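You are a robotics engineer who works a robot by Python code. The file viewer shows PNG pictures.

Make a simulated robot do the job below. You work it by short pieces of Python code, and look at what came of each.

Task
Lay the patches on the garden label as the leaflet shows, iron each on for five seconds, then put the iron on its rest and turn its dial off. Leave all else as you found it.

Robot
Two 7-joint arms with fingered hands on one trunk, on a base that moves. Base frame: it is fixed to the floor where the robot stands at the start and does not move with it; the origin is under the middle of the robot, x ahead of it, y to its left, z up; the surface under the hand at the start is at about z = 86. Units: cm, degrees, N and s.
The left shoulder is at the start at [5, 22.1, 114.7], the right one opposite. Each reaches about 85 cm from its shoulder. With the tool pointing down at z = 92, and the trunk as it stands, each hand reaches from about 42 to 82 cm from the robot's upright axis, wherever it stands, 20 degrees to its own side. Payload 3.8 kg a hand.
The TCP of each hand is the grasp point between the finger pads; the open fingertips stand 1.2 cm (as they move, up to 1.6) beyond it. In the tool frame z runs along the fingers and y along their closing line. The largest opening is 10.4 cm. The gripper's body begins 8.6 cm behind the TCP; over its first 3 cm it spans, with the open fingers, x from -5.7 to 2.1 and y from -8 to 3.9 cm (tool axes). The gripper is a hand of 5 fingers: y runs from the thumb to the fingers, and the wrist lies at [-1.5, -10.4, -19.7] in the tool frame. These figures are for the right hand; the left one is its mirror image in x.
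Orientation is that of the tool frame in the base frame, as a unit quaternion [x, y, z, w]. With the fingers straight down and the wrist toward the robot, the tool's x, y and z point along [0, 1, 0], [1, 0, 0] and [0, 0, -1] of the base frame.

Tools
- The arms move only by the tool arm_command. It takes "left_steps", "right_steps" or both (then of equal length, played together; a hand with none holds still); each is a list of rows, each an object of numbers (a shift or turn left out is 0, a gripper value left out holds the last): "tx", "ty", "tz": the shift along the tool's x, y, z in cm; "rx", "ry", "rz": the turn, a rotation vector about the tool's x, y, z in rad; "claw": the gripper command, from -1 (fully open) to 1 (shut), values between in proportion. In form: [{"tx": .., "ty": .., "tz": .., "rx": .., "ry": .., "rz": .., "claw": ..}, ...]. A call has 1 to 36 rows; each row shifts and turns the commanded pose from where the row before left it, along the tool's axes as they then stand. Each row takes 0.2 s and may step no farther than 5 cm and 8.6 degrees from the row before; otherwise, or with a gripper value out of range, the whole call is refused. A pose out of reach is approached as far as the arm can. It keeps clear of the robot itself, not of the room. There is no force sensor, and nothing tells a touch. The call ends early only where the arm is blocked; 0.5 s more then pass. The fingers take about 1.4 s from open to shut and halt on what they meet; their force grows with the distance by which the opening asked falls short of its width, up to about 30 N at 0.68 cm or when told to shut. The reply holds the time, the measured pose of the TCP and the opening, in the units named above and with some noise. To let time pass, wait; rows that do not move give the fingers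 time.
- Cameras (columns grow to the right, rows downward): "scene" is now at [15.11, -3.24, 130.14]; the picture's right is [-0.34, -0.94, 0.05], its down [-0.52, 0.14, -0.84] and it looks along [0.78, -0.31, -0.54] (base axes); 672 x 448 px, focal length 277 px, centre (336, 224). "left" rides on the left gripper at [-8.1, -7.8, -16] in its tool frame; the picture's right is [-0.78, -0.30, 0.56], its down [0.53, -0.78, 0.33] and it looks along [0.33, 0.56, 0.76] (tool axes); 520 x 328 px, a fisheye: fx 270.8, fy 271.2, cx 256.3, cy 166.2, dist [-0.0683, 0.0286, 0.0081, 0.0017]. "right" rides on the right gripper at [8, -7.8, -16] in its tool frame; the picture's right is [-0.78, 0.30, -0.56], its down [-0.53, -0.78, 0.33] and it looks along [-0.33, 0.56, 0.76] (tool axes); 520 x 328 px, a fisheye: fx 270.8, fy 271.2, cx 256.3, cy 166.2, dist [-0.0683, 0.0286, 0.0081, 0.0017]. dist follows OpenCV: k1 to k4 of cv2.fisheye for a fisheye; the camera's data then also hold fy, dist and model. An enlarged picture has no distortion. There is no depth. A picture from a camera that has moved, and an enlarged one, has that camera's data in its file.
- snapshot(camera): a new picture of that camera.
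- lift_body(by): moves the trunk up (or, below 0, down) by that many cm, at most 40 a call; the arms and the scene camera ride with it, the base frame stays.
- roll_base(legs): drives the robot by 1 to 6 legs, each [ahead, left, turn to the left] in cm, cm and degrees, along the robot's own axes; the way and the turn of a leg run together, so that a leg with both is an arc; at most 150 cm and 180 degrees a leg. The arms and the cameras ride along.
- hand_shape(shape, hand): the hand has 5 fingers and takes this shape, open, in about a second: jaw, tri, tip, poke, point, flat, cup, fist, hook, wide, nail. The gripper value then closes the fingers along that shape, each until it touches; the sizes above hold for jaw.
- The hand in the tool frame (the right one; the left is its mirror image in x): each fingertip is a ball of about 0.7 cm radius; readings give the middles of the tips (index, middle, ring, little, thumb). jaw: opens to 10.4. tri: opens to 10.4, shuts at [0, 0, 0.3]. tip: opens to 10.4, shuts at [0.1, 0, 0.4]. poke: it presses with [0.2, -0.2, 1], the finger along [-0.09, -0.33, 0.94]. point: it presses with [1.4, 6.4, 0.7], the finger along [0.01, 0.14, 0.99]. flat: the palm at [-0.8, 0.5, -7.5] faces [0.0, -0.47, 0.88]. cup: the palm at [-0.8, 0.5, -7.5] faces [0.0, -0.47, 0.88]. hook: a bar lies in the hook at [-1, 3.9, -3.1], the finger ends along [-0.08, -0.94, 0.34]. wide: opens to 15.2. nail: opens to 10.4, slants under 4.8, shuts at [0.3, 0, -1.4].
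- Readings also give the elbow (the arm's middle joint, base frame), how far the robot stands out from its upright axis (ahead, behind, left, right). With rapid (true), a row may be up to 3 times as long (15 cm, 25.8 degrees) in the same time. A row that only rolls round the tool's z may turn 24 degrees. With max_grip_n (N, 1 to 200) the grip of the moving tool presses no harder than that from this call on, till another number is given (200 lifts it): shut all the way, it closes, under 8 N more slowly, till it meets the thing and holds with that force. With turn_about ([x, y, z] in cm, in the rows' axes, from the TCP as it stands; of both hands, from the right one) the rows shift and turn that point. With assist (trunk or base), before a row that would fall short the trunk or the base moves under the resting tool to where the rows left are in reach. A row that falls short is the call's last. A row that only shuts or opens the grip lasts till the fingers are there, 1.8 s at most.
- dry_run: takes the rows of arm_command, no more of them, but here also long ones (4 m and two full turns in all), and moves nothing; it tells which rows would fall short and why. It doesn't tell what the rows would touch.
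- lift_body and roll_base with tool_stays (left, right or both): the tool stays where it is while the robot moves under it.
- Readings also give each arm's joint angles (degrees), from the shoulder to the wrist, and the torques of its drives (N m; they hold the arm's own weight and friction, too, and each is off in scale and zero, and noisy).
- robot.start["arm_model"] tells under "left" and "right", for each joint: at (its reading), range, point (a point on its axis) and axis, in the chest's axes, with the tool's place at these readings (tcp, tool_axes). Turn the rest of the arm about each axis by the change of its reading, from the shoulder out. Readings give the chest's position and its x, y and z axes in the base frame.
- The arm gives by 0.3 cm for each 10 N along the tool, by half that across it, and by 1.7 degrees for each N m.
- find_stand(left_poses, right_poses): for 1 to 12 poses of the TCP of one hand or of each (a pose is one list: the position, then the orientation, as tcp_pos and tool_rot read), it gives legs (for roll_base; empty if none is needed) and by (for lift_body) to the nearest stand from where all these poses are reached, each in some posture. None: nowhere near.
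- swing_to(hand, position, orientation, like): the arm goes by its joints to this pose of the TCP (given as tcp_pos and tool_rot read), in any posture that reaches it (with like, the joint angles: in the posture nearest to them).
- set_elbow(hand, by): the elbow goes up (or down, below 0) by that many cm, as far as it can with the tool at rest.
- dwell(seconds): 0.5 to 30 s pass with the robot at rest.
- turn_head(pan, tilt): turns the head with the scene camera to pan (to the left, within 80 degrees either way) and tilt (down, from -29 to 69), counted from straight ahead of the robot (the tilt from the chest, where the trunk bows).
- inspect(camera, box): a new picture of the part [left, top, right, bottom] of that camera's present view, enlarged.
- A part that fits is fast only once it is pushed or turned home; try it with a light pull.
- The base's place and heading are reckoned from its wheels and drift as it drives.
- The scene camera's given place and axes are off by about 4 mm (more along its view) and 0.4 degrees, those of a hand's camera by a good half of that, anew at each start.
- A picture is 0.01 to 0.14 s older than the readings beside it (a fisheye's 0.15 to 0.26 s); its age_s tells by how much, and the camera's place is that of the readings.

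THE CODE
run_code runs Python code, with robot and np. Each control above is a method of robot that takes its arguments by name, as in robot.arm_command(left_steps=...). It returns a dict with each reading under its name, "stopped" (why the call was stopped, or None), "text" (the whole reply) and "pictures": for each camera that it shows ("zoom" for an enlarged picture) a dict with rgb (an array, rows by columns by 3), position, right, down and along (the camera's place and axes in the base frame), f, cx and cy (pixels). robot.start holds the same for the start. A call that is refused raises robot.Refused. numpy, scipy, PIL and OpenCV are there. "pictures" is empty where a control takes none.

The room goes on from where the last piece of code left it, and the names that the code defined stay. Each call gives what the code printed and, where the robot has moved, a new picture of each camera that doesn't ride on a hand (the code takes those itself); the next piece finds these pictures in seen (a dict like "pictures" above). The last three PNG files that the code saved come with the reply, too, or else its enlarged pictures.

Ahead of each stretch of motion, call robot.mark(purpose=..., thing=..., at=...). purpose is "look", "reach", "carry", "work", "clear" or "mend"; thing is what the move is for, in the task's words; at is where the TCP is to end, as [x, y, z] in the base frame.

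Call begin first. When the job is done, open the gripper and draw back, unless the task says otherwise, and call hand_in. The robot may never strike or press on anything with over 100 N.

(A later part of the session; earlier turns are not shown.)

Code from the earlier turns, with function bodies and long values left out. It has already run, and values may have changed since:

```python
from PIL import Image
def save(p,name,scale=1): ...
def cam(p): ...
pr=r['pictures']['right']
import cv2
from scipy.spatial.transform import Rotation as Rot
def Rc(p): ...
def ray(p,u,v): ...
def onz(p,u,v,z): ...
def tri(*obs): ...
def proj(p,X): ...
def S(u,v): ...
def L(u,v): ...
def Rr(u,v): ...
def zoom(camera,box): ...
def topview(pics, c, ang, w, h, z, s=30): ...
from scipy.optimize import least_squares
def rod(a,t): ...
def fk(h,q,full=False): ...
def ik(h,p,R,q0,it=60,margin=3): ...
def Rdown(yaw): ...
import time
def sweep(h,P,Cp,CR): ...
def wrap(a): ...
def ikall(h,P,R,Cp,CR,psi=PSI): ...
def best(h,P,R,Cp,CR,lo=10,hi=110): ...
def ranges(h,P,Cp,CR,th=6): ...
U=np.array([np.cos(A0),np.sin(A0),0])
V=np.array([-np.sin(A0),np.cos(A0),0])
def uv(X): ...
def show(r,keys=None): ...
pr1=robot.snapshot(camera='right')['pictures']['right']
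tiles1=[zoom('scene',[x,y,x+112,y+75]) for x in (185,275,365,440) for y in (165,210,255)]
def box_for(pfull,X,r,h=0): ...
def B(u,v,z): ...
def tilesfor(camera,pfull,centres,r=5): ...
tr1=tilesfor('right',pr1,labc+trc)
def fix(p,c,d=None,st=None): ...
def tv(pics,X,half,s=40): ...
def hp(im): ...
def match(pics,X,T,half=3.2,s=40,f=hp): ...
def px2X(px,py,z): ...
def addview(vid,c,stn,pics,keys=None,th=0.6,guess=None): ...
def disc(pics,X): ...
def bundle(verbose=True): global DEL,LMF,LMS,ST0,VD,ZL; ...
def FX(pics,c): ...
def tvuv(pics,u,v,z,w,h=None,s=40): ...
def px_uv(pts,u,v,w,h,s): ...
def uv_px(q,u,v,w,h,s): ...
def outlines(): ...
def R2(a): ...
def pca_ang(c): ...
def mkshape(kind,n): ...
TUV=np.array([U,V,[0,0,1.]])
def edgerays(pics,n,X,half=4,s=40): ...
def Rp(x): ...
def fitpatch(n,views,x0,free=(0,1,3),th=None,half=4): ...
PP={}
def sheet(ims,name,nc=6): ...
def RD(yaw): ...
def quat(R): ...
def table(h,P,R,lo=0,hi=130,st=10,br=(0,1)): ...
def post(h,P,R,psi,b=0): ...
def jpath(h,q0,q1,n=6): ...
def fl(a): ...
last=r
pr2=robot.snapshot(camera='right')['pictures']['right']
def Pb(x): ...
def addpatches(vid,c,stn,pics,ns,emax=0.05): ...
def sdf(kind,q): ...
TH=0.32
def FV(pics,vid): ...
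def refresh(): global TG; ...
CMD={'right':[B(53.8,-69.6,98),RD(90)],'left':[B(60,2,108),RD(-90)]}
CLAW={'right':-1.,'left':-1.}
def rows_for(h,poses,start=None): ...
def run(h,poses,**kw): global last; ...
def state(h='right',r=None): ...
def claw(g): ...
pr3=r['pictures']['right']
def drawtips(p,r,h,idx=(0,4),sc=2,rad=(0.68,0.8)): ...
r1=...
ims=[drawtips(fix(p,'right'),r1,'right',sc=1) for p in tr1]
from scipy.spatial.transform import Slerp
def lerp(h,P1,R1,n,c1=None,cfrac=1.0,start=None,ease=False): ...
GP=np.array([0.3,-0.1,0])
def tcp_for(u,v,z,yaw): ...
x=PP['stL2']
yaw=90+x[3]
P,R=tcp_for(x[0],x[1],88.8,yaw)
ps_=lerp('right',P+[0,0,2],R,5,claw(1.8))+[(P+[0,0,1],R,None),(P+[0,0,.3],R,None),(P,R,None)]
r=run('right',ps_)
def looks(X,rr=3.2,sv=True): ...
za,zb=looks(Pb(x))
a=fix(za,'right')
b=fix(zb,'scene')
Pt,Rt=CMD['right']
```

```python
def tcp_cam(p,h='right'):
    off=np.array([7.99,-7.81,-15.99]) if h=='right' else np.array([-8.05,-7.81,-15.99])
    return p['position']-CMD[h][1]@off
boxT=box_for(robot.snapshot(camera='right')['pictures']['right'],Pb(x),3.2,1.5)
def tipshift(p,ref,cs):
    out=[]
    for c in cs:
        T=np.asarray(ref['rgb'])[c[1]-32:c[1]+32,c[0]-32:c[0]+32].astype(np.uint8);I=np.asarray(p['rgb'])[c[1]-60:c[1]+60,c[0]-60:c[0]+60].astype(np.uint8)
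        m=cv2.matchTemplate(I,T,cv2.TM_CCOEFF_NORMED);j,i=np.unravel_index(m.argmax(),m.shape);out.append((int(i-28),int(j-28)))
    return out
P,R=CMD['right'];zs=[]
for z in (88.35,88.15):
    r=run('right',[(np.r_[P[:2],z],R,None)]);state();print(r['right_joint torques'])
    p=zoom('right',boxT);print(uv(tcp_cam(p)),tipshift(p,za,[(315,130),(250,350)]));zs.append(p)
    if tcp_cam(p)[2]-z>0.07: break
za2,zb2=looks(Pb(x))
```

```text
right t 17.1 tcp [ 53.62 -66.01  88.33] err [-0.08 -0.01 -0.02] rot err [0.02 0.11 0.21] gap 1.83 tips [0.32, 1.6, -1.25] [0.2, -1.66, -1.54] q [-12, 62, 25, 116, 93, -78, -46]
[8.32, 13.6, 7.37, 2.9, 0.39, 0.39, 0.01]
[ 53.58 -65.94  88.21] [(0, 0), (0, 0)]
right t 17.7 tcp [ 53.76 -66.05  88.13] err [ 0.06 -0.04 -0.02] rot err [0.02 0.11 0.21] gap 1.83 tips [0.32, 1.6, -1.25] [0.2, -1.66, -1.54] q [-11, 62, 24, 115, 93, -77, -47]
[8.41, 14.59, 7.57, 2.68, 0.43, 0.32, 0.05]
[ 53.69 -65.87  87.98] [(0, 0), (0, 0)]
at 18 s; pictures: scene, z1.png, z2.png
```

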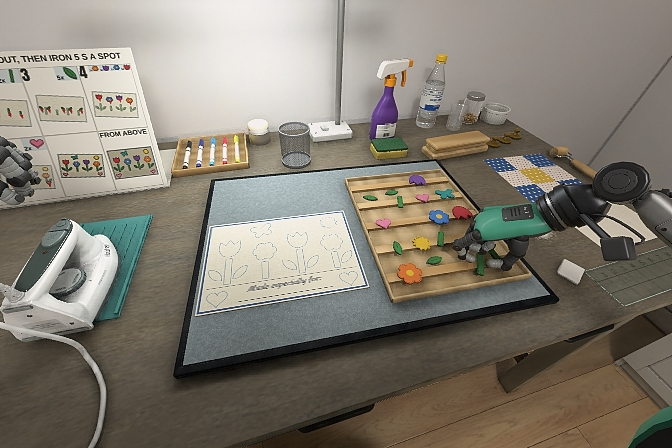

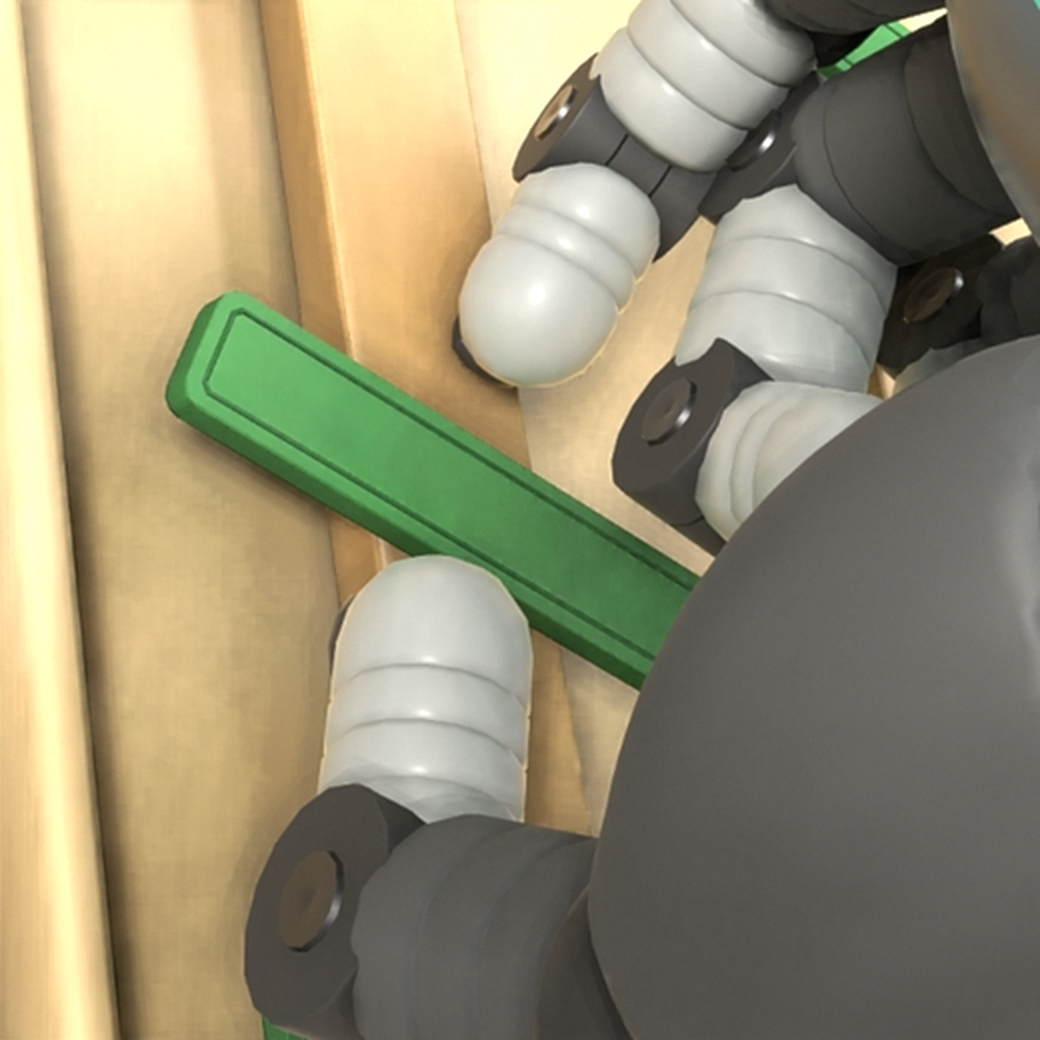

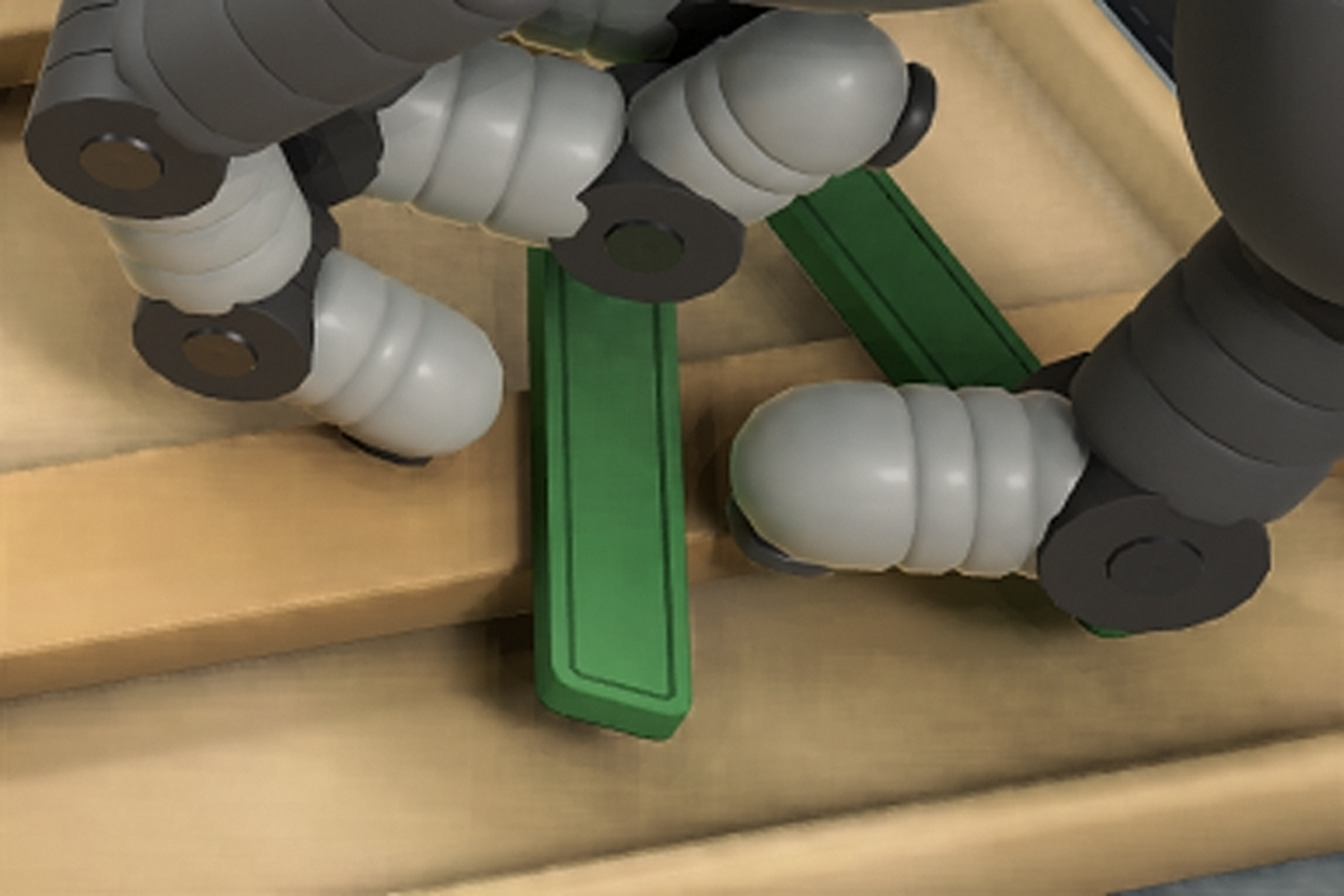

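```python
b2=fix(zb2,'scene')
print('predicted IP cap',proj(b,B(50.84,-68.94,91.41))*2,proj(b,B(50.84,-68.94,90.76))*2)
P,R=CMD['right']
r=run('right',[(P,R,1.0)],max_grip_n=5);state()
za3,zb3=looks(Pb(x));save(zb3,'z0.png',1.5)
robot.mark(purpose='carry',thing='long stem patch',at=fl(B(61.1,-21.8,87.2)))
r=run('right',[(P+[0,0,0.8*i],R,None) for i in (1,2,3)]);state()
za4,zb4=looks(Pb(x)+[0,0,2.4])
```

```text
predicted IP cap [[1205.83  522.85]] [[1169.06  571.58]]
right t 19.0 tcp [ 53.74 -66.08  88.17] err [ 0.05 -0.08  0.02] rot err [-0.11  0.02  0.21] gap 0.55 tips [0.35, 0.86, -1.32] [0.32, -1.27, -1.42] q [-11, 62, 24, 115, 93, -77, -47]
right t 20.0 tcp [ 53.65 -65.96  90.37] err [-0.05  0.04 -0.18] rot err [-0.11  0.02  0.21] gap 0.52 tips [0.35, 0.86, -1.32] [0.32, -1.27, -1.42] q [-10, 63, 26, 116, 95, -80, -44]
at 20 s; pictures: scene, z0.png, z1.png, z2.png
```

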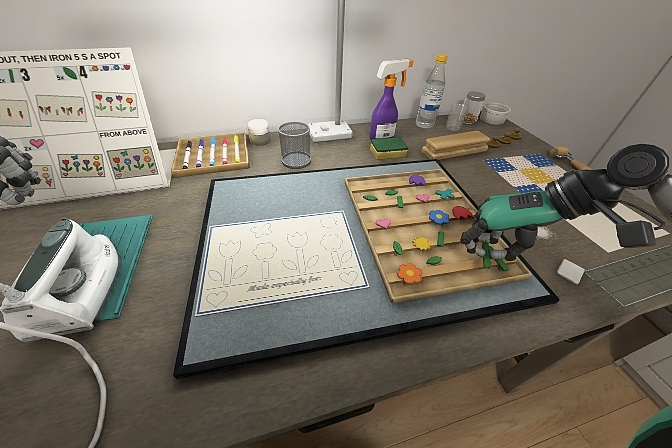

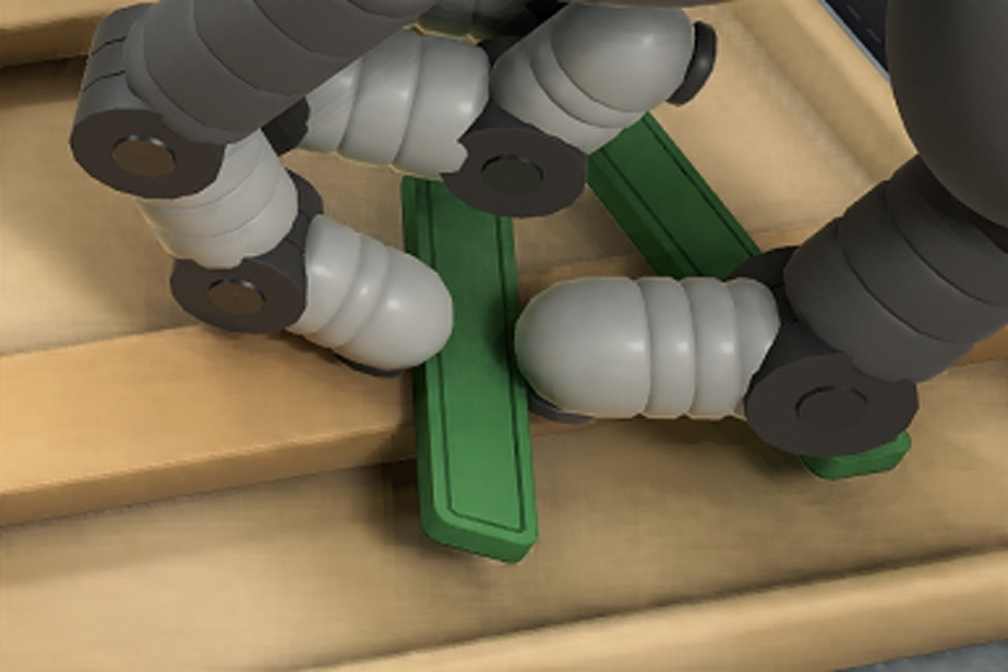

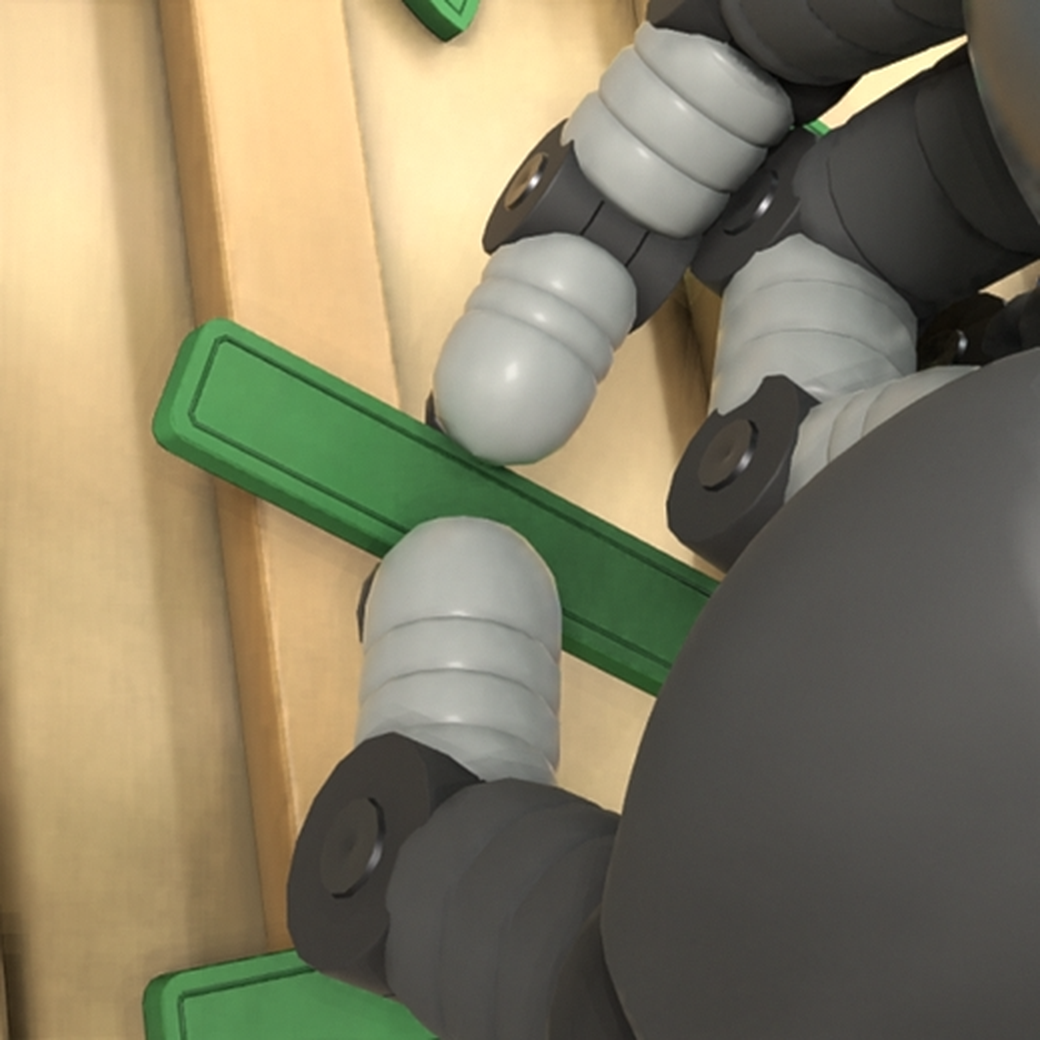

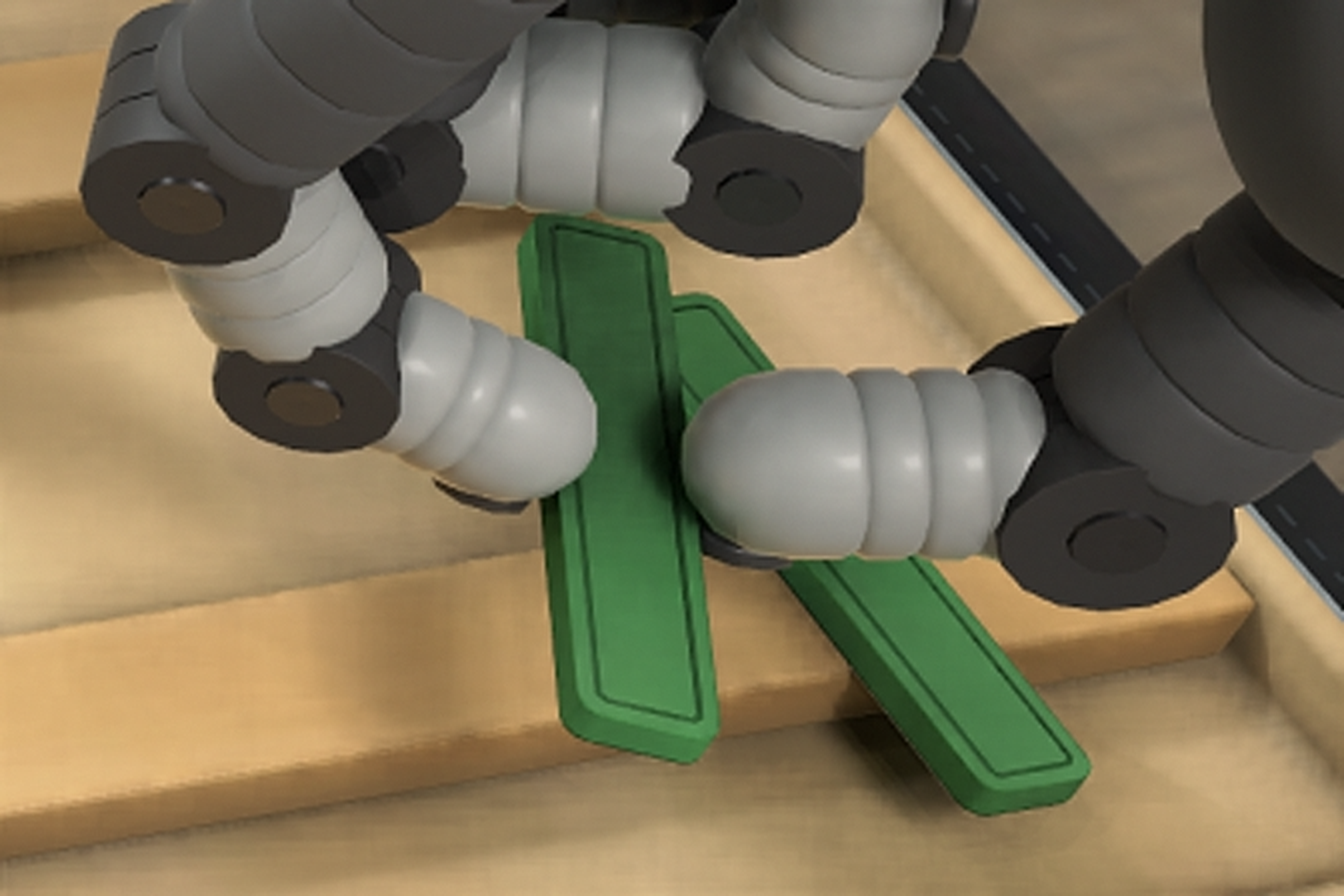

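```python
SC=FV(tiles1,'S1')[0]
def fs(p):
    q=dict(p);q.update({k:SC[k] for k in ('position','right','down','along')});return q
MR=Rt.T@Rc(za4)  # provisional
MRs=[CMD['right'][1].T@Rc(p) for p in (za,za2,za3,za4)]+[RD(90).T@Rc(pr2),RD(90).T@Rc(pr3),Rdown(-12.1).T@Rc(pr1),Rdown(0).T@Rc(pr)]
MR=Rot.from_matrix(MRs).mean().as_matrix();print(MR,[np.degrees(Rot.from_matrix(m@MR.T).magnitude()).round(2) for m in MRs])
def hnom(p):
    P,R=CMD['right'];M=R@MR;q=dict(p);q.update(position=P+R@np.array([8.0,-7.8,-16.0]),right=M[:,0],down=M[:,1],along=M[:,2]);return q
def ss(t): t=np.clip(t,0,1);return t*t*(3-2*t)
def yawof(R): return np.degrees(np.arctan2(R[1,1],R[0,1]))+12
def arc(h,P1,yaw1,zc,c1=None,up=1,down=1,cstart=1,yaw0=None,vmax=4.3,wmax=8.0):
    """flowing move: rise to zc, travel and turn, come down on P1"""
    P0,R0=CMD[h];y0=yawof(R0) if yaw0 is None else yaw0;D=np.linalg.norm((P1-P0)[:2]);dy=yaw1-y0
    m=max(D/vmax,abs(dy)/wmax);n=max(3,int(np.ceil(m+2)))
    while True:
        w=np.minimum(np.minimum(np.arange(n)+.7,n-np.arange(n)-.3),2.3);w/=w.sum()
        if w.max()*D<=vmax+1e-9 and w.max()*abs(dy)<=wmax+1e-9:break
        n+=1
    s=np.r_[np.zeros(up),np.cumsum(w),np.ones(down)];N=len(s);out=[]
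    for i in range(N):
        k=i+1;nr=min(up+2.5,N/2);nf=min(down+3,N/2)
        z=P0[2]+(zc-P0[2])*np.sin(np.pi/2*min(1,k/nr))+(P1[2]-zc)*ss((k-(N-nf))/nf)
        P=P0+(P1-P0)*s[i];P=np.r_[P[:2],z]
        c=None if c1 is None or i<cstart else CLAW[h]+(c1-CLAW[h])*min(1,(i-cstart+1)/max(1,min(4,N-cstart-2)))
        out.append((P,RD(y0+dy*s[i]),c))
    return out
def check(h,ps_):
    t=robot.dry_run(**{h+'_steps':rows_for(h,ps_[:36])})['text']
    if not t.startswith('every row'): print(t);return False
    return True
ZLAB=86.93
t=TG['stL1'];P,R=tcp_for(t[0],t[1],ZLAB+1.0,90)
ps_=arc('right',P,90,92,up=0);print(len(ps_),[round(p[0][2],1) for p in ps_])
if check('right',ps_):
    r=run('right',ps_);state()
    za,zb=looks(B(t[0],t[1],88.8),4)
    print(fitpatch('stL1',[[fs(zb)]],[t[0],t[1],89.4,0])[:2])
    print(fitpatch('stL1',[[fix(hnom(za),'right')]],[t[0],t[1],89.4,0])[:2])
    x,e,ims=fitpatch('stL1',[[fs(zb)],[fix(hnom(za),'right')]],[t[0],t[1],89.4,0],free=(0,1,2,3,4,5));print(x,e,t);sheet(ims,'t.png',2)
```

```text
[[-0.78 -0.54 -0.33]
 [ 0.3  -0.78  0.56]
 [-0.56  0.33  0.76]] [np.float64(0.11), np.float64(0.18), np.float64(0.17), np.float64(0.19), np.float64(0.21), np.float64(0.22), np.float64(0.08), np.float64(0.13)]
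14 [np.float64(91.4), np.float64(91.9), np.float64(92.0), np.float64(92.0), np.float64(92.0), np.float64(92.0), np.float64(92.0), np.float64(92.0), np.float64(92.0), np.float64(92.0), np.float64(91.4), np.float64(90.0), np.float64(88.6), np.float64(87.9)]
right t 23.5 tcp [ 61.53 -21.7   87.77] err [ 0.13  0.04 -0.16] rot err [ 0.13 -0.1  -0.05] gap 0.51 tips [0.35, 0.86, -1.32] [0.32, -1.27, -1.42] q [60, 11, -53, 87, 69, -79, -33]
(array([ 60.98, -22.13,  89.4 ,   5.18,   0.  ,   0.  ]), np.float64(0.01786008056878754))
(array([ 61.05, -22.07,  89.4 ,   7.01,   0.  ,   0.  ]), np.float64(0.019681913060613832))
[ 61.04 -22.18  89.62   3.43  -8.29   1.16] 0.013733282797291644 [ 61.09 -21.84   0.  ]
at 24 s; pictures: scene, z1.png, z2.png, t.png
```

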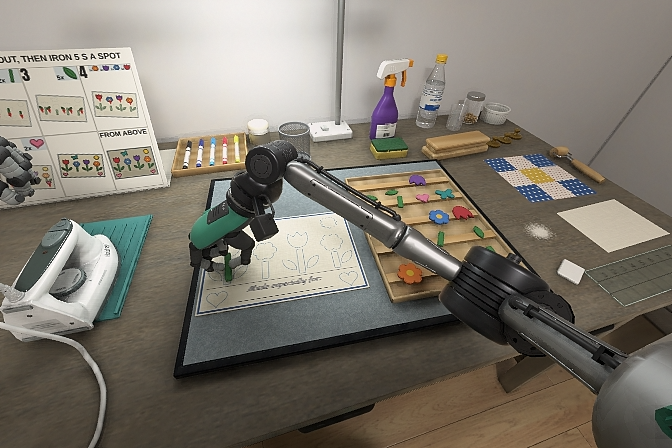

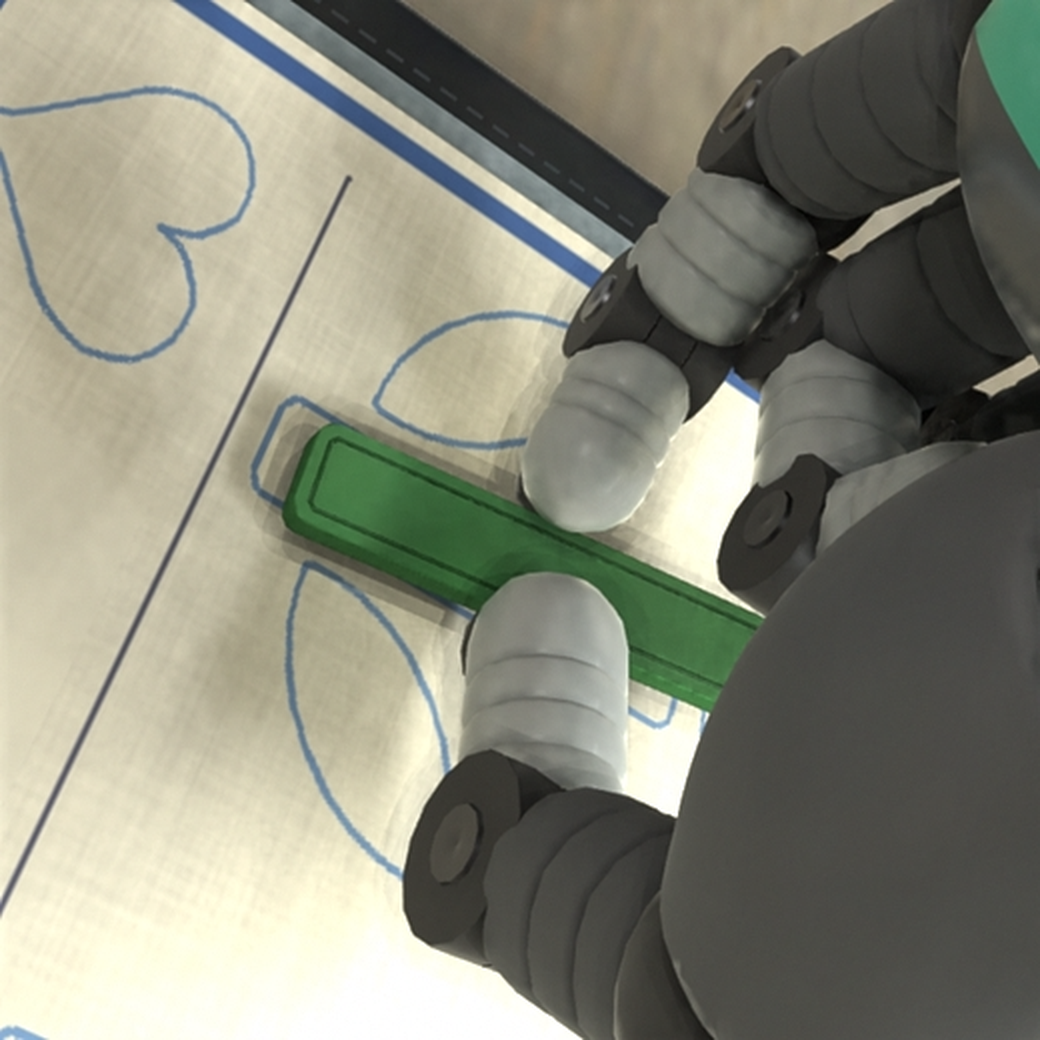

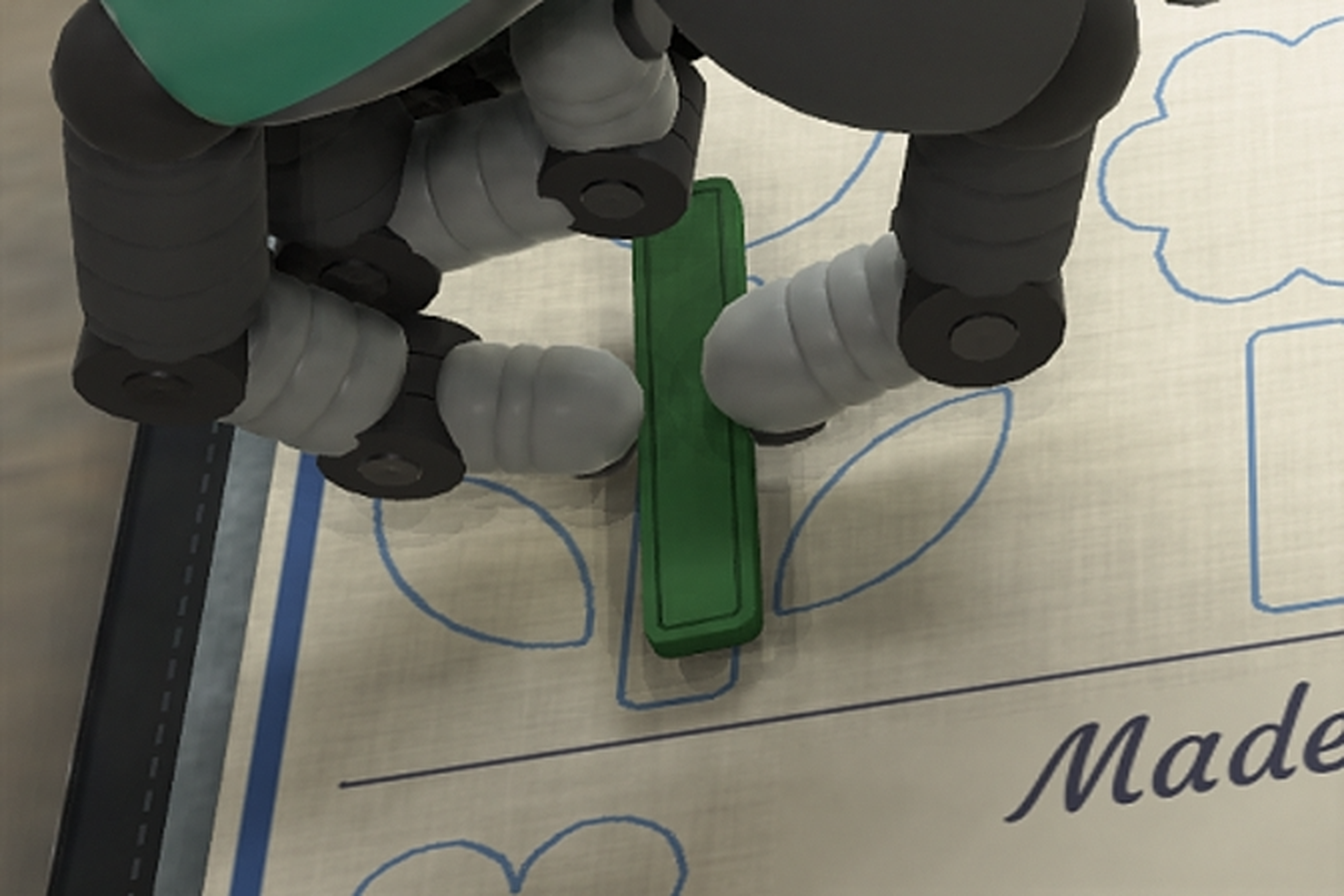

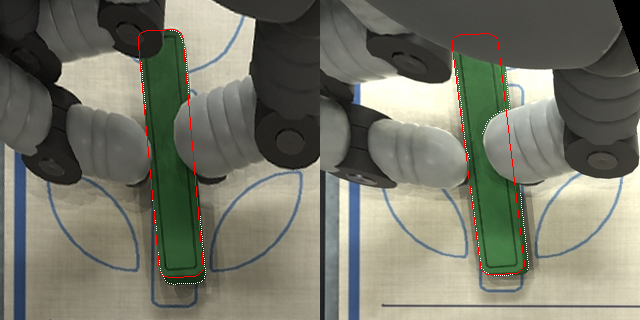

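```python
print(uv(np.array(last['right_elbow'])))
def corrected(x,t,z):
    P,R=CMD['right'];d=t[2]-x[3];Rz=Rot.from_rotvec([0,0,np.radians(d)]).as_matrix()
    Pn=B(t[0],t[1],0)+Rz@(P-B(x[0],x[1],0));Pn[2]=z;return Pn,Rz@R
x[3]=4.2;x[1]=-22.13
Pn,Rn=corrected(x,t,ZLAB+0.05)
robot.mark(purpose='carry',thing='long stem patch',at=fl(Pn))
r=run('right',[(Pn+[0,0,0.45],Rn,None),(Pn+[0,0,0.1],Rn,None),(Pn,Rn,None)]);state();print(r['right_joint torques'])
za,zb=looks(B(t[0],t[1],88.3),4,False);save(zb,'z0.png',1.5)
print(fitpatch('stL1',[[fs(zb)]],[t[0],t[1],ZL+TH,0])[:2])
robot.mark(purpose='clear',thing='long stem patch',at=fl(Pn+[0,0,2]))
r=run('right',[(Pn,Rn,claw(1.8))]);state()
za,zb=looks(B(t[0],t[1],88.3),4)
print(fitpatch('stL1',[[fs(zb)]],[t[0],t[1],ZL+TH,0])[:2],t)
```

```text
[ 43.32 -56.95  97.83]
right t 24.4 tcp [ 61.49 -21.39  87.23] err [0.02 0.08 0.25] rot err [ 0.35 -0.09  0.22] gap 0.52 tips [0.35, 0.86, -1.32] [0.32, -1.27, -1.42] q [59, 12, -54, 88, 66, -77, -29]
[18.79, -3.24, 5.87, 4.3, 0.21, 0.26, 0.0]
(array([ 61.5 , -21.8 ,  88.43,  -0.91,   0.  ,   0.  ]), np.float64(0.016170473531554968))
right t 25.9 tcp [ 61.41 -21.43  87.1 ] err [-0.07  0.04  0.12] rot err [ 0.24 -0.1   0.22] gap 1.88 tips [0.28, 1.64, -1.4] [0.23, -1.74, -1.56] q [59, 12, -54, 88, 66, -77, -29]
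(array([ 61.59, -21.8 ,  88.43,  -1.13,   0.  ,   0.  ]), np.float64(0.009462673106377176)) [ 61.09 -21.84   0.  ]
at 26 s; pictures: scene, z0.png, z1.png, z2.png
```

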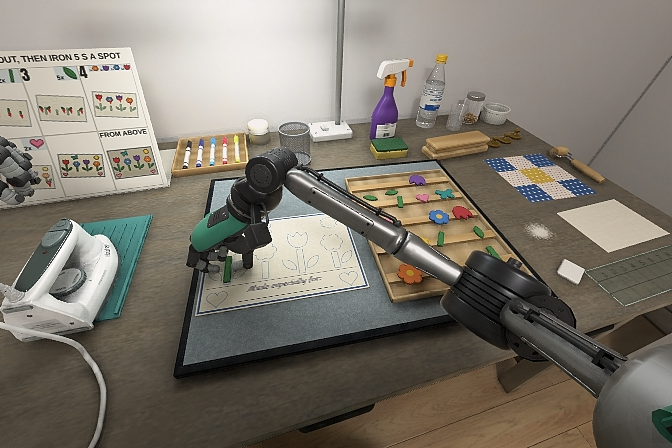

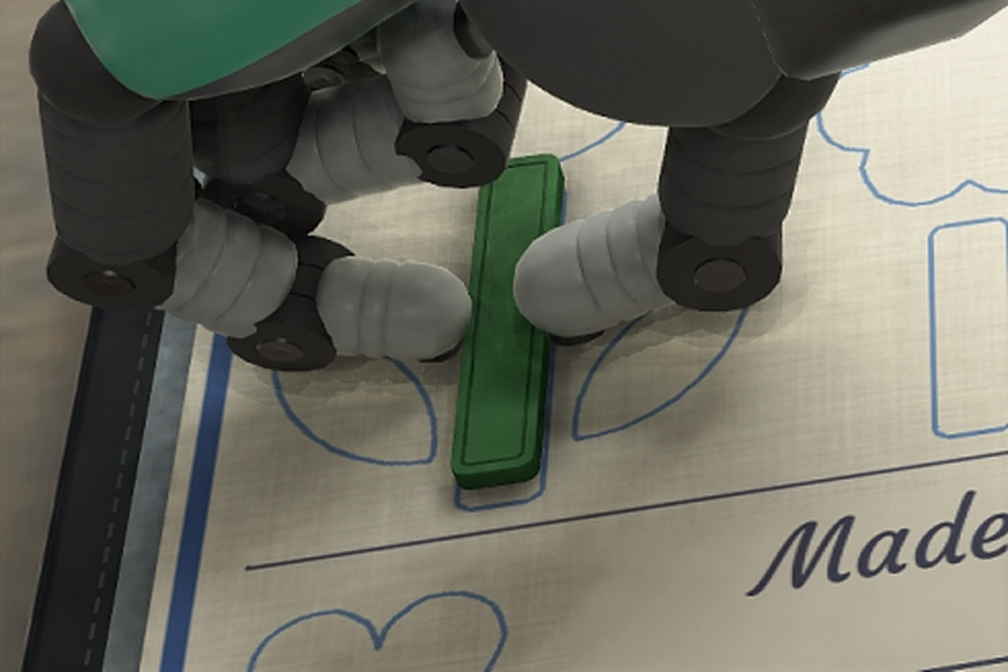

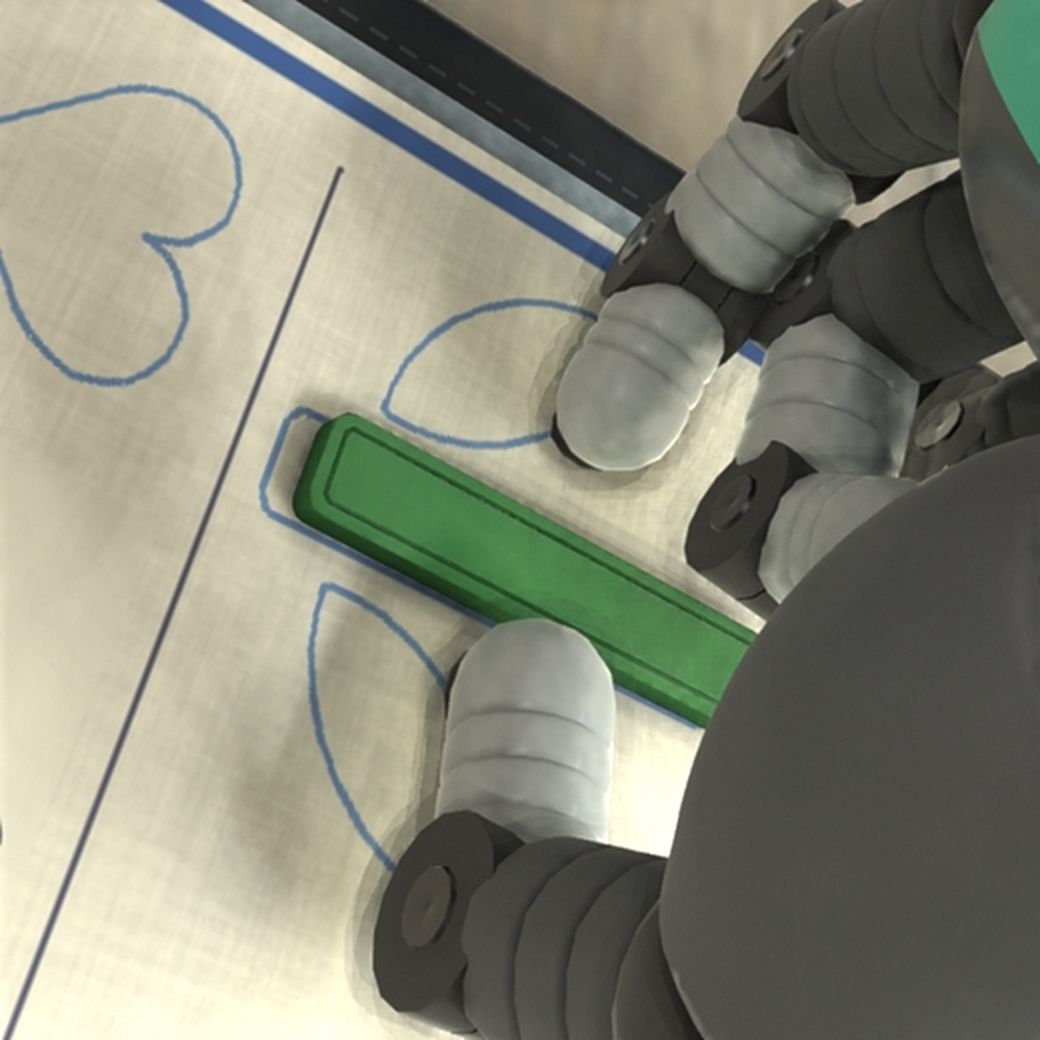

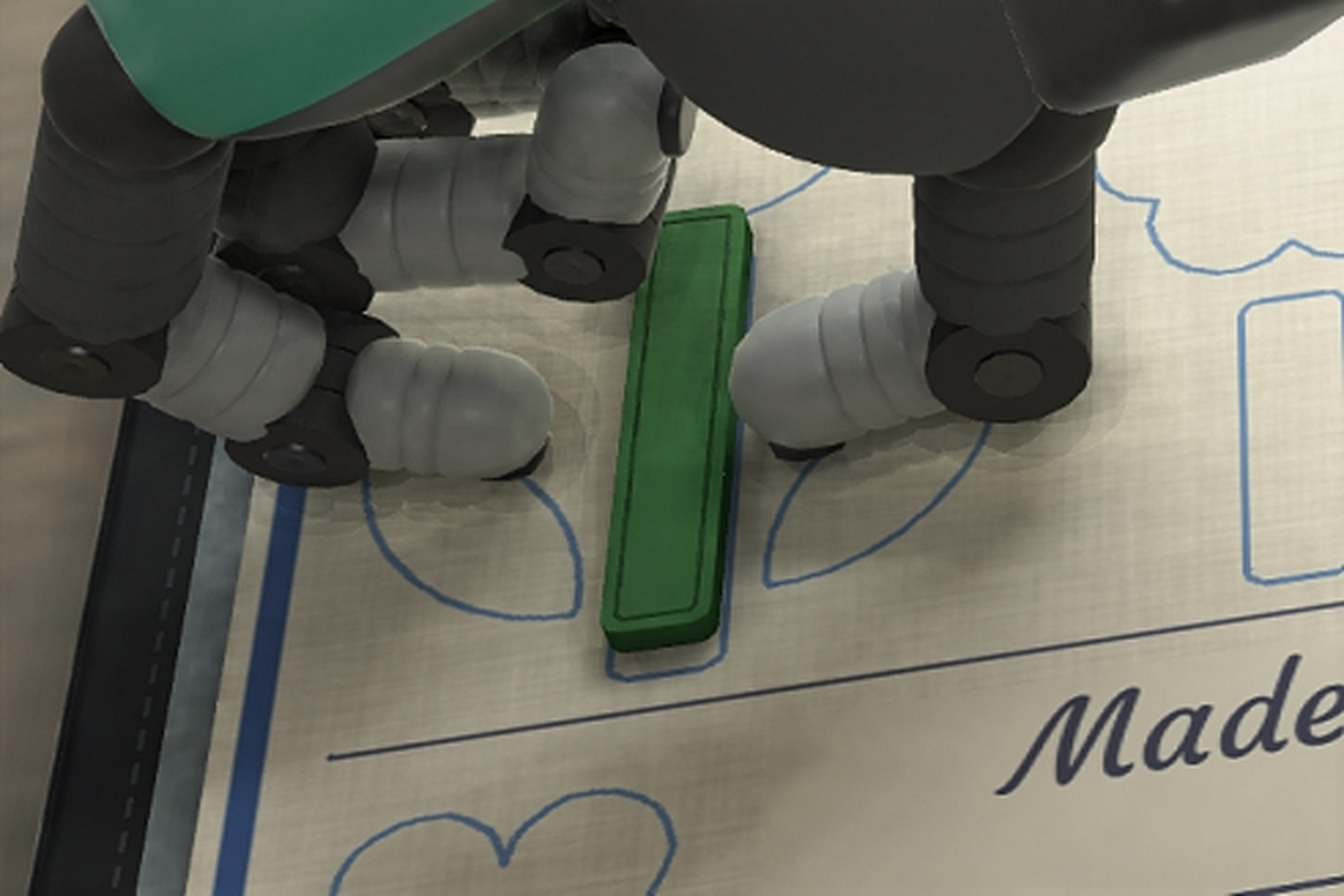

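```python
LU,LV,LW,LH,LS=63,-31.3,30,22,50
def lineness(im,s):
    g=cv2.GaussianBlur(im[...,0].astype(np.float32),(0,0),0.025*s);k=int(0.3*s)|1
    bg=cv2.morphologyEx(g,cv2.MORPH_CLOSE,np.ones((k,k),np.uint8));return (bg-g)/(bg+5),bg
def ridgepts(im,s):
    d,bg=lineness(im,s);dd=cv2.GaussianBlur(d,(0,0),0.02*s)
    gy,gx=np.gradient(dd);gyy,gyx=np.gradient(gy);gxy,gxx=np.gradient(gx)
    ang=0.5*np.arctan2(-2*gxy,-(gxx-gyy));nx,ny=np.cos(ang),np.sin(ang)
    d2=gxx*nx*nx+2*gxy*nx*ny+gyy*ny*ny;t=-(gx*nx+gy*ny)/np.minimum(d2,-1e-9)
    f=cv2.GaussianBlur(im.astype(np.float32),(0,0),1);blue=f[...,2]-f[...,0]
    bb=cv2.morphologyEx(blue,cv2.MORPH_OPEN,np.ones((int(.3*s)|1,)*2,np.uint8))
    med=cv2.medianBlur(im,int(0.6*s)|1).astype(np.float32)
    cream=(med[...,0]>110)&(med[...,0]-med[...,2]>-3)&(np.abs(med[...,0]-med[...,1])<22)&(med[...,0]-med[...,2]<60)
    ok=(d>0.10)&(np.abs(t)<0.55)&(d2<0)&(blue-bb>10)&cream
    j,i=np.nonzero(ok);return np.stack([i+(t*nx)[j,i],j+(t*ny)[j,i]],1)
imL=tvuv([fs(p) for p in tiles1],LU,LV,ZL,LW,LH,LS);q=px_uv(ridgepts(imL,LS),LU,LV,LW,LH,LS)
q=q[(np.abs(q[:,0]-LU-0.4)<9.4)&(np.abs(q[:,1]-LV+.1)<13.35)]
from scipy.spatial import cKDTree
LT=cKDTree(q);LQ=q
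nb=LT.query(q,k=12)[1];c_=q[nb]-q[nb].mean(1,keepdims=True);LN=np.linalg.svd(c_)[2][:,1,:];LQ=q[nb].mean(1)
print(len(q))
def register(pics,cu,cv,half=9,s=40,pri=(0.25,0.4),dbg=False):
    im=tvuv(pics,cu,cv,ZL,2*half,s=s);px=ridgepts(im,s);q=px_uv(px,cu,cv,2*half,2*half,s)
    k=(np.abs(q[:,0]-LU-0.4)<9.2)&(np.abs(q[:,1]-LV+.1)<13.1);q=q[k][::3];px=px[k][::3]
    if len(q)<80: return None,None
    o=TUV@pics[0]['position'];d=np.c_[q,np.full(len(q),ZL)]-o;piv=np.array([cu,cv,ZL])
    def pts(x):
        R=Rot.from_rotvec(np.radians(x[3:])).as_matrix();oo=piv+R@(o-piv)+x[:3];dd=d@R.T;return (oo+dd*((ZL-oo[2])/dd[:,2])[:,None])[:,:2]
    x=np.zeros(6)
    for lim in (0.5,0.4,0.3,0.2,0.12,0.08,0.06):
        ds,ix=LT.query(pts(x));m=ds<lim
        if m.sum()<60: return None,None
        f=lambda x:np.r_[((pts(x)[m]-LQ[ix[m]])*LN[ix[m]]).sum(1)/0.05,x[:3]/pri[0],x[3:]/pri[1]]
        x=least_squares(f,x,loss='soft_l1',max_nfev=6).x
    R=TUV.T@Rot.from_rotvec(np.radians(x[3:])).as_matrix()@TUV;out=[]
    for p in pics:
        n=dict(p);M=R@Rc(p);n.update(position=TUV.T@piv+R@(p['position']-TUV.T@piv)+TUV.T@x[:3],right=M[:,0],down=M[:,1],along=M[:,2]);out.append(n)
    if dbg:
        for a_,g in zip(px.round().astype(int),m): im[a_[1],a_[0]]=(255,0,0) if g else (255,255,0)
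        Image.fromarray(im).save('t.png')
    return out,(x,int(m.sum()),len(m),float(np.median(np.abs(f(x)[:-6]))*0.05))
def handtiles(X,extra=()):
    pf=robot.snapshot(camera='right')['pictures']['right'];R=CMD['right'][1]
    cs=[X,X+R@[5,0,0],X+R@[4,-6,0],X+R@[4,6,0]]
    return [fix(hnom(p),'right') for p in tilesfor('right',pf,cs,4)]
ht=handtiles(B(t[0],t[1],88.2));t0=time.time()
o,info=register(ht,t[0],t[1],dbg=True);print(info,time.time()-t0)
print(fitpatch('stL1',[o],[t[0],t[1],ZL+TH,0])[:2],fitpatch('stL1',[ht],[t[0],t[1],ZL+TH,0])[:2])
st_=[fs(zoom('scene',[x_,y_,x_+112,y_+75])) for x_ in (185,275) for y_ in (205,250)]
print(register(st_,63,-31,14)[1])
```

```text
16514
(array([ 0.14, -0.1 ,  0.06,  0.09, -0.08,  0.13]), 1002, 1020, 0.004848131272425245) 0.7600364685058594
(array([ 61.41, -21.78,  88.43,  -0.9 ,   0.  ,   0.  ]), np.float64(0.012687790747634016)) (array([ 61.24, -21.71,  88.43,  -0.98,   0.  ,   0.  ]), np.float64(0.012686186394735108))
(array([-0.  ,  0.02, -0.09, -0.01,  0.04,  0.  ]), 3226, 3249, 0.004694891155777086)
at 26 s; pictures: t.png
```

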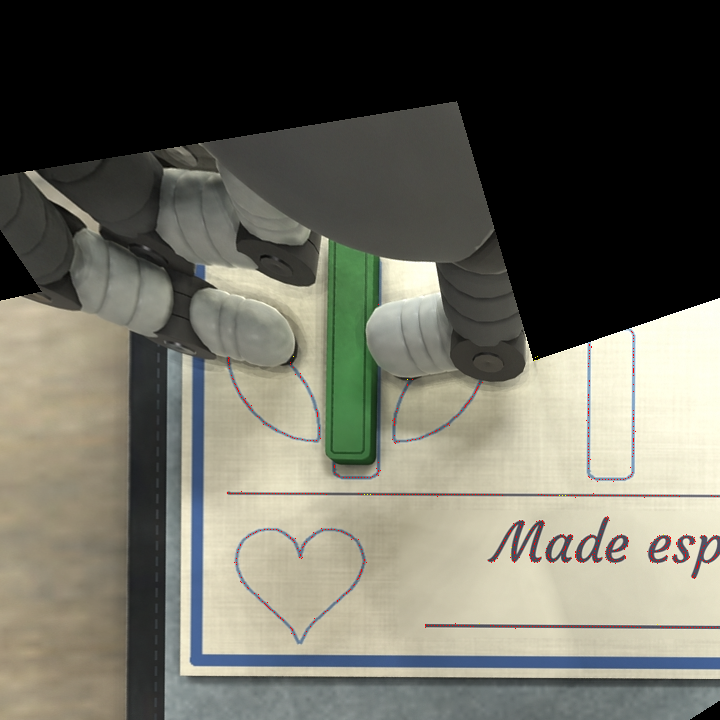

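```python
def scenetiles():
    st_=[fs(zoom('scene',[x_,y_,x_+112,y_+75])) for x_ in (185,275) for y_ in (200,250)]
    o,info=register(st_,63,-31,14,s=30,pri=(0.15,0.15));return o,info
def likecam(p,ref):
    q=dict(p);q.update({k:ref[k] for k in ('position','right','down','along')});return q
P,R=CMD['right'];P=P+[0,0,0.1];P2=P-0.36*U-0.04*V
robot.mark(purpose='mend',thing='long stem patch',at=fl(P2))
r=run('right',[(P,R,1.0)]);state()
r=run('right',[(P+(P2-P)*.5+[0,0,.15],R,None),(P2+[0,0,.1],R,None),(P2,R,None)]);state()
so,info=scenetiles();print(info,fitpatch('stL1',[so],[t[0],t[1],ZL+TH,0])[:2],t)
```

```text
right t 26.6 tcp [ 61.63 -21.5   87.19] err [ 0.15 -0.03  0.11] rot err [ 0.24 -0.1   0.22] gap 0.79 tips [0.28, 0.79, -1.28] [0.21, -1.25, -1.48] q [59, 12, -54, 88, 66, -77, -29]
right t 27.7 tcp [ 61.22 -21.56  87.01] err [ 0.1  -0.05 -0.07] rot err [ 0.24 -0.1   0.22] gap 0.59 tips [0.34, 0.91, -1.31] [0.28, -1.28, -1.53] q [58, 12, -54, 89, 66, -77, -28]
(array([-0.01,  0.01, -0.08, -0.  ,  0.04, -0.  ]), 2008, 2023, 0.004593312890012801) (array([ 61.02, -21.93,  88.43,  -1.84,   0.  ,   0.  ]), np.float64(0.021126761074545843)) [ 61.09 -21.84   0.  ]
at 28 s; pictures: scene, 170_zoom.png, 171_zoom.png, 172_zoom.png
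```

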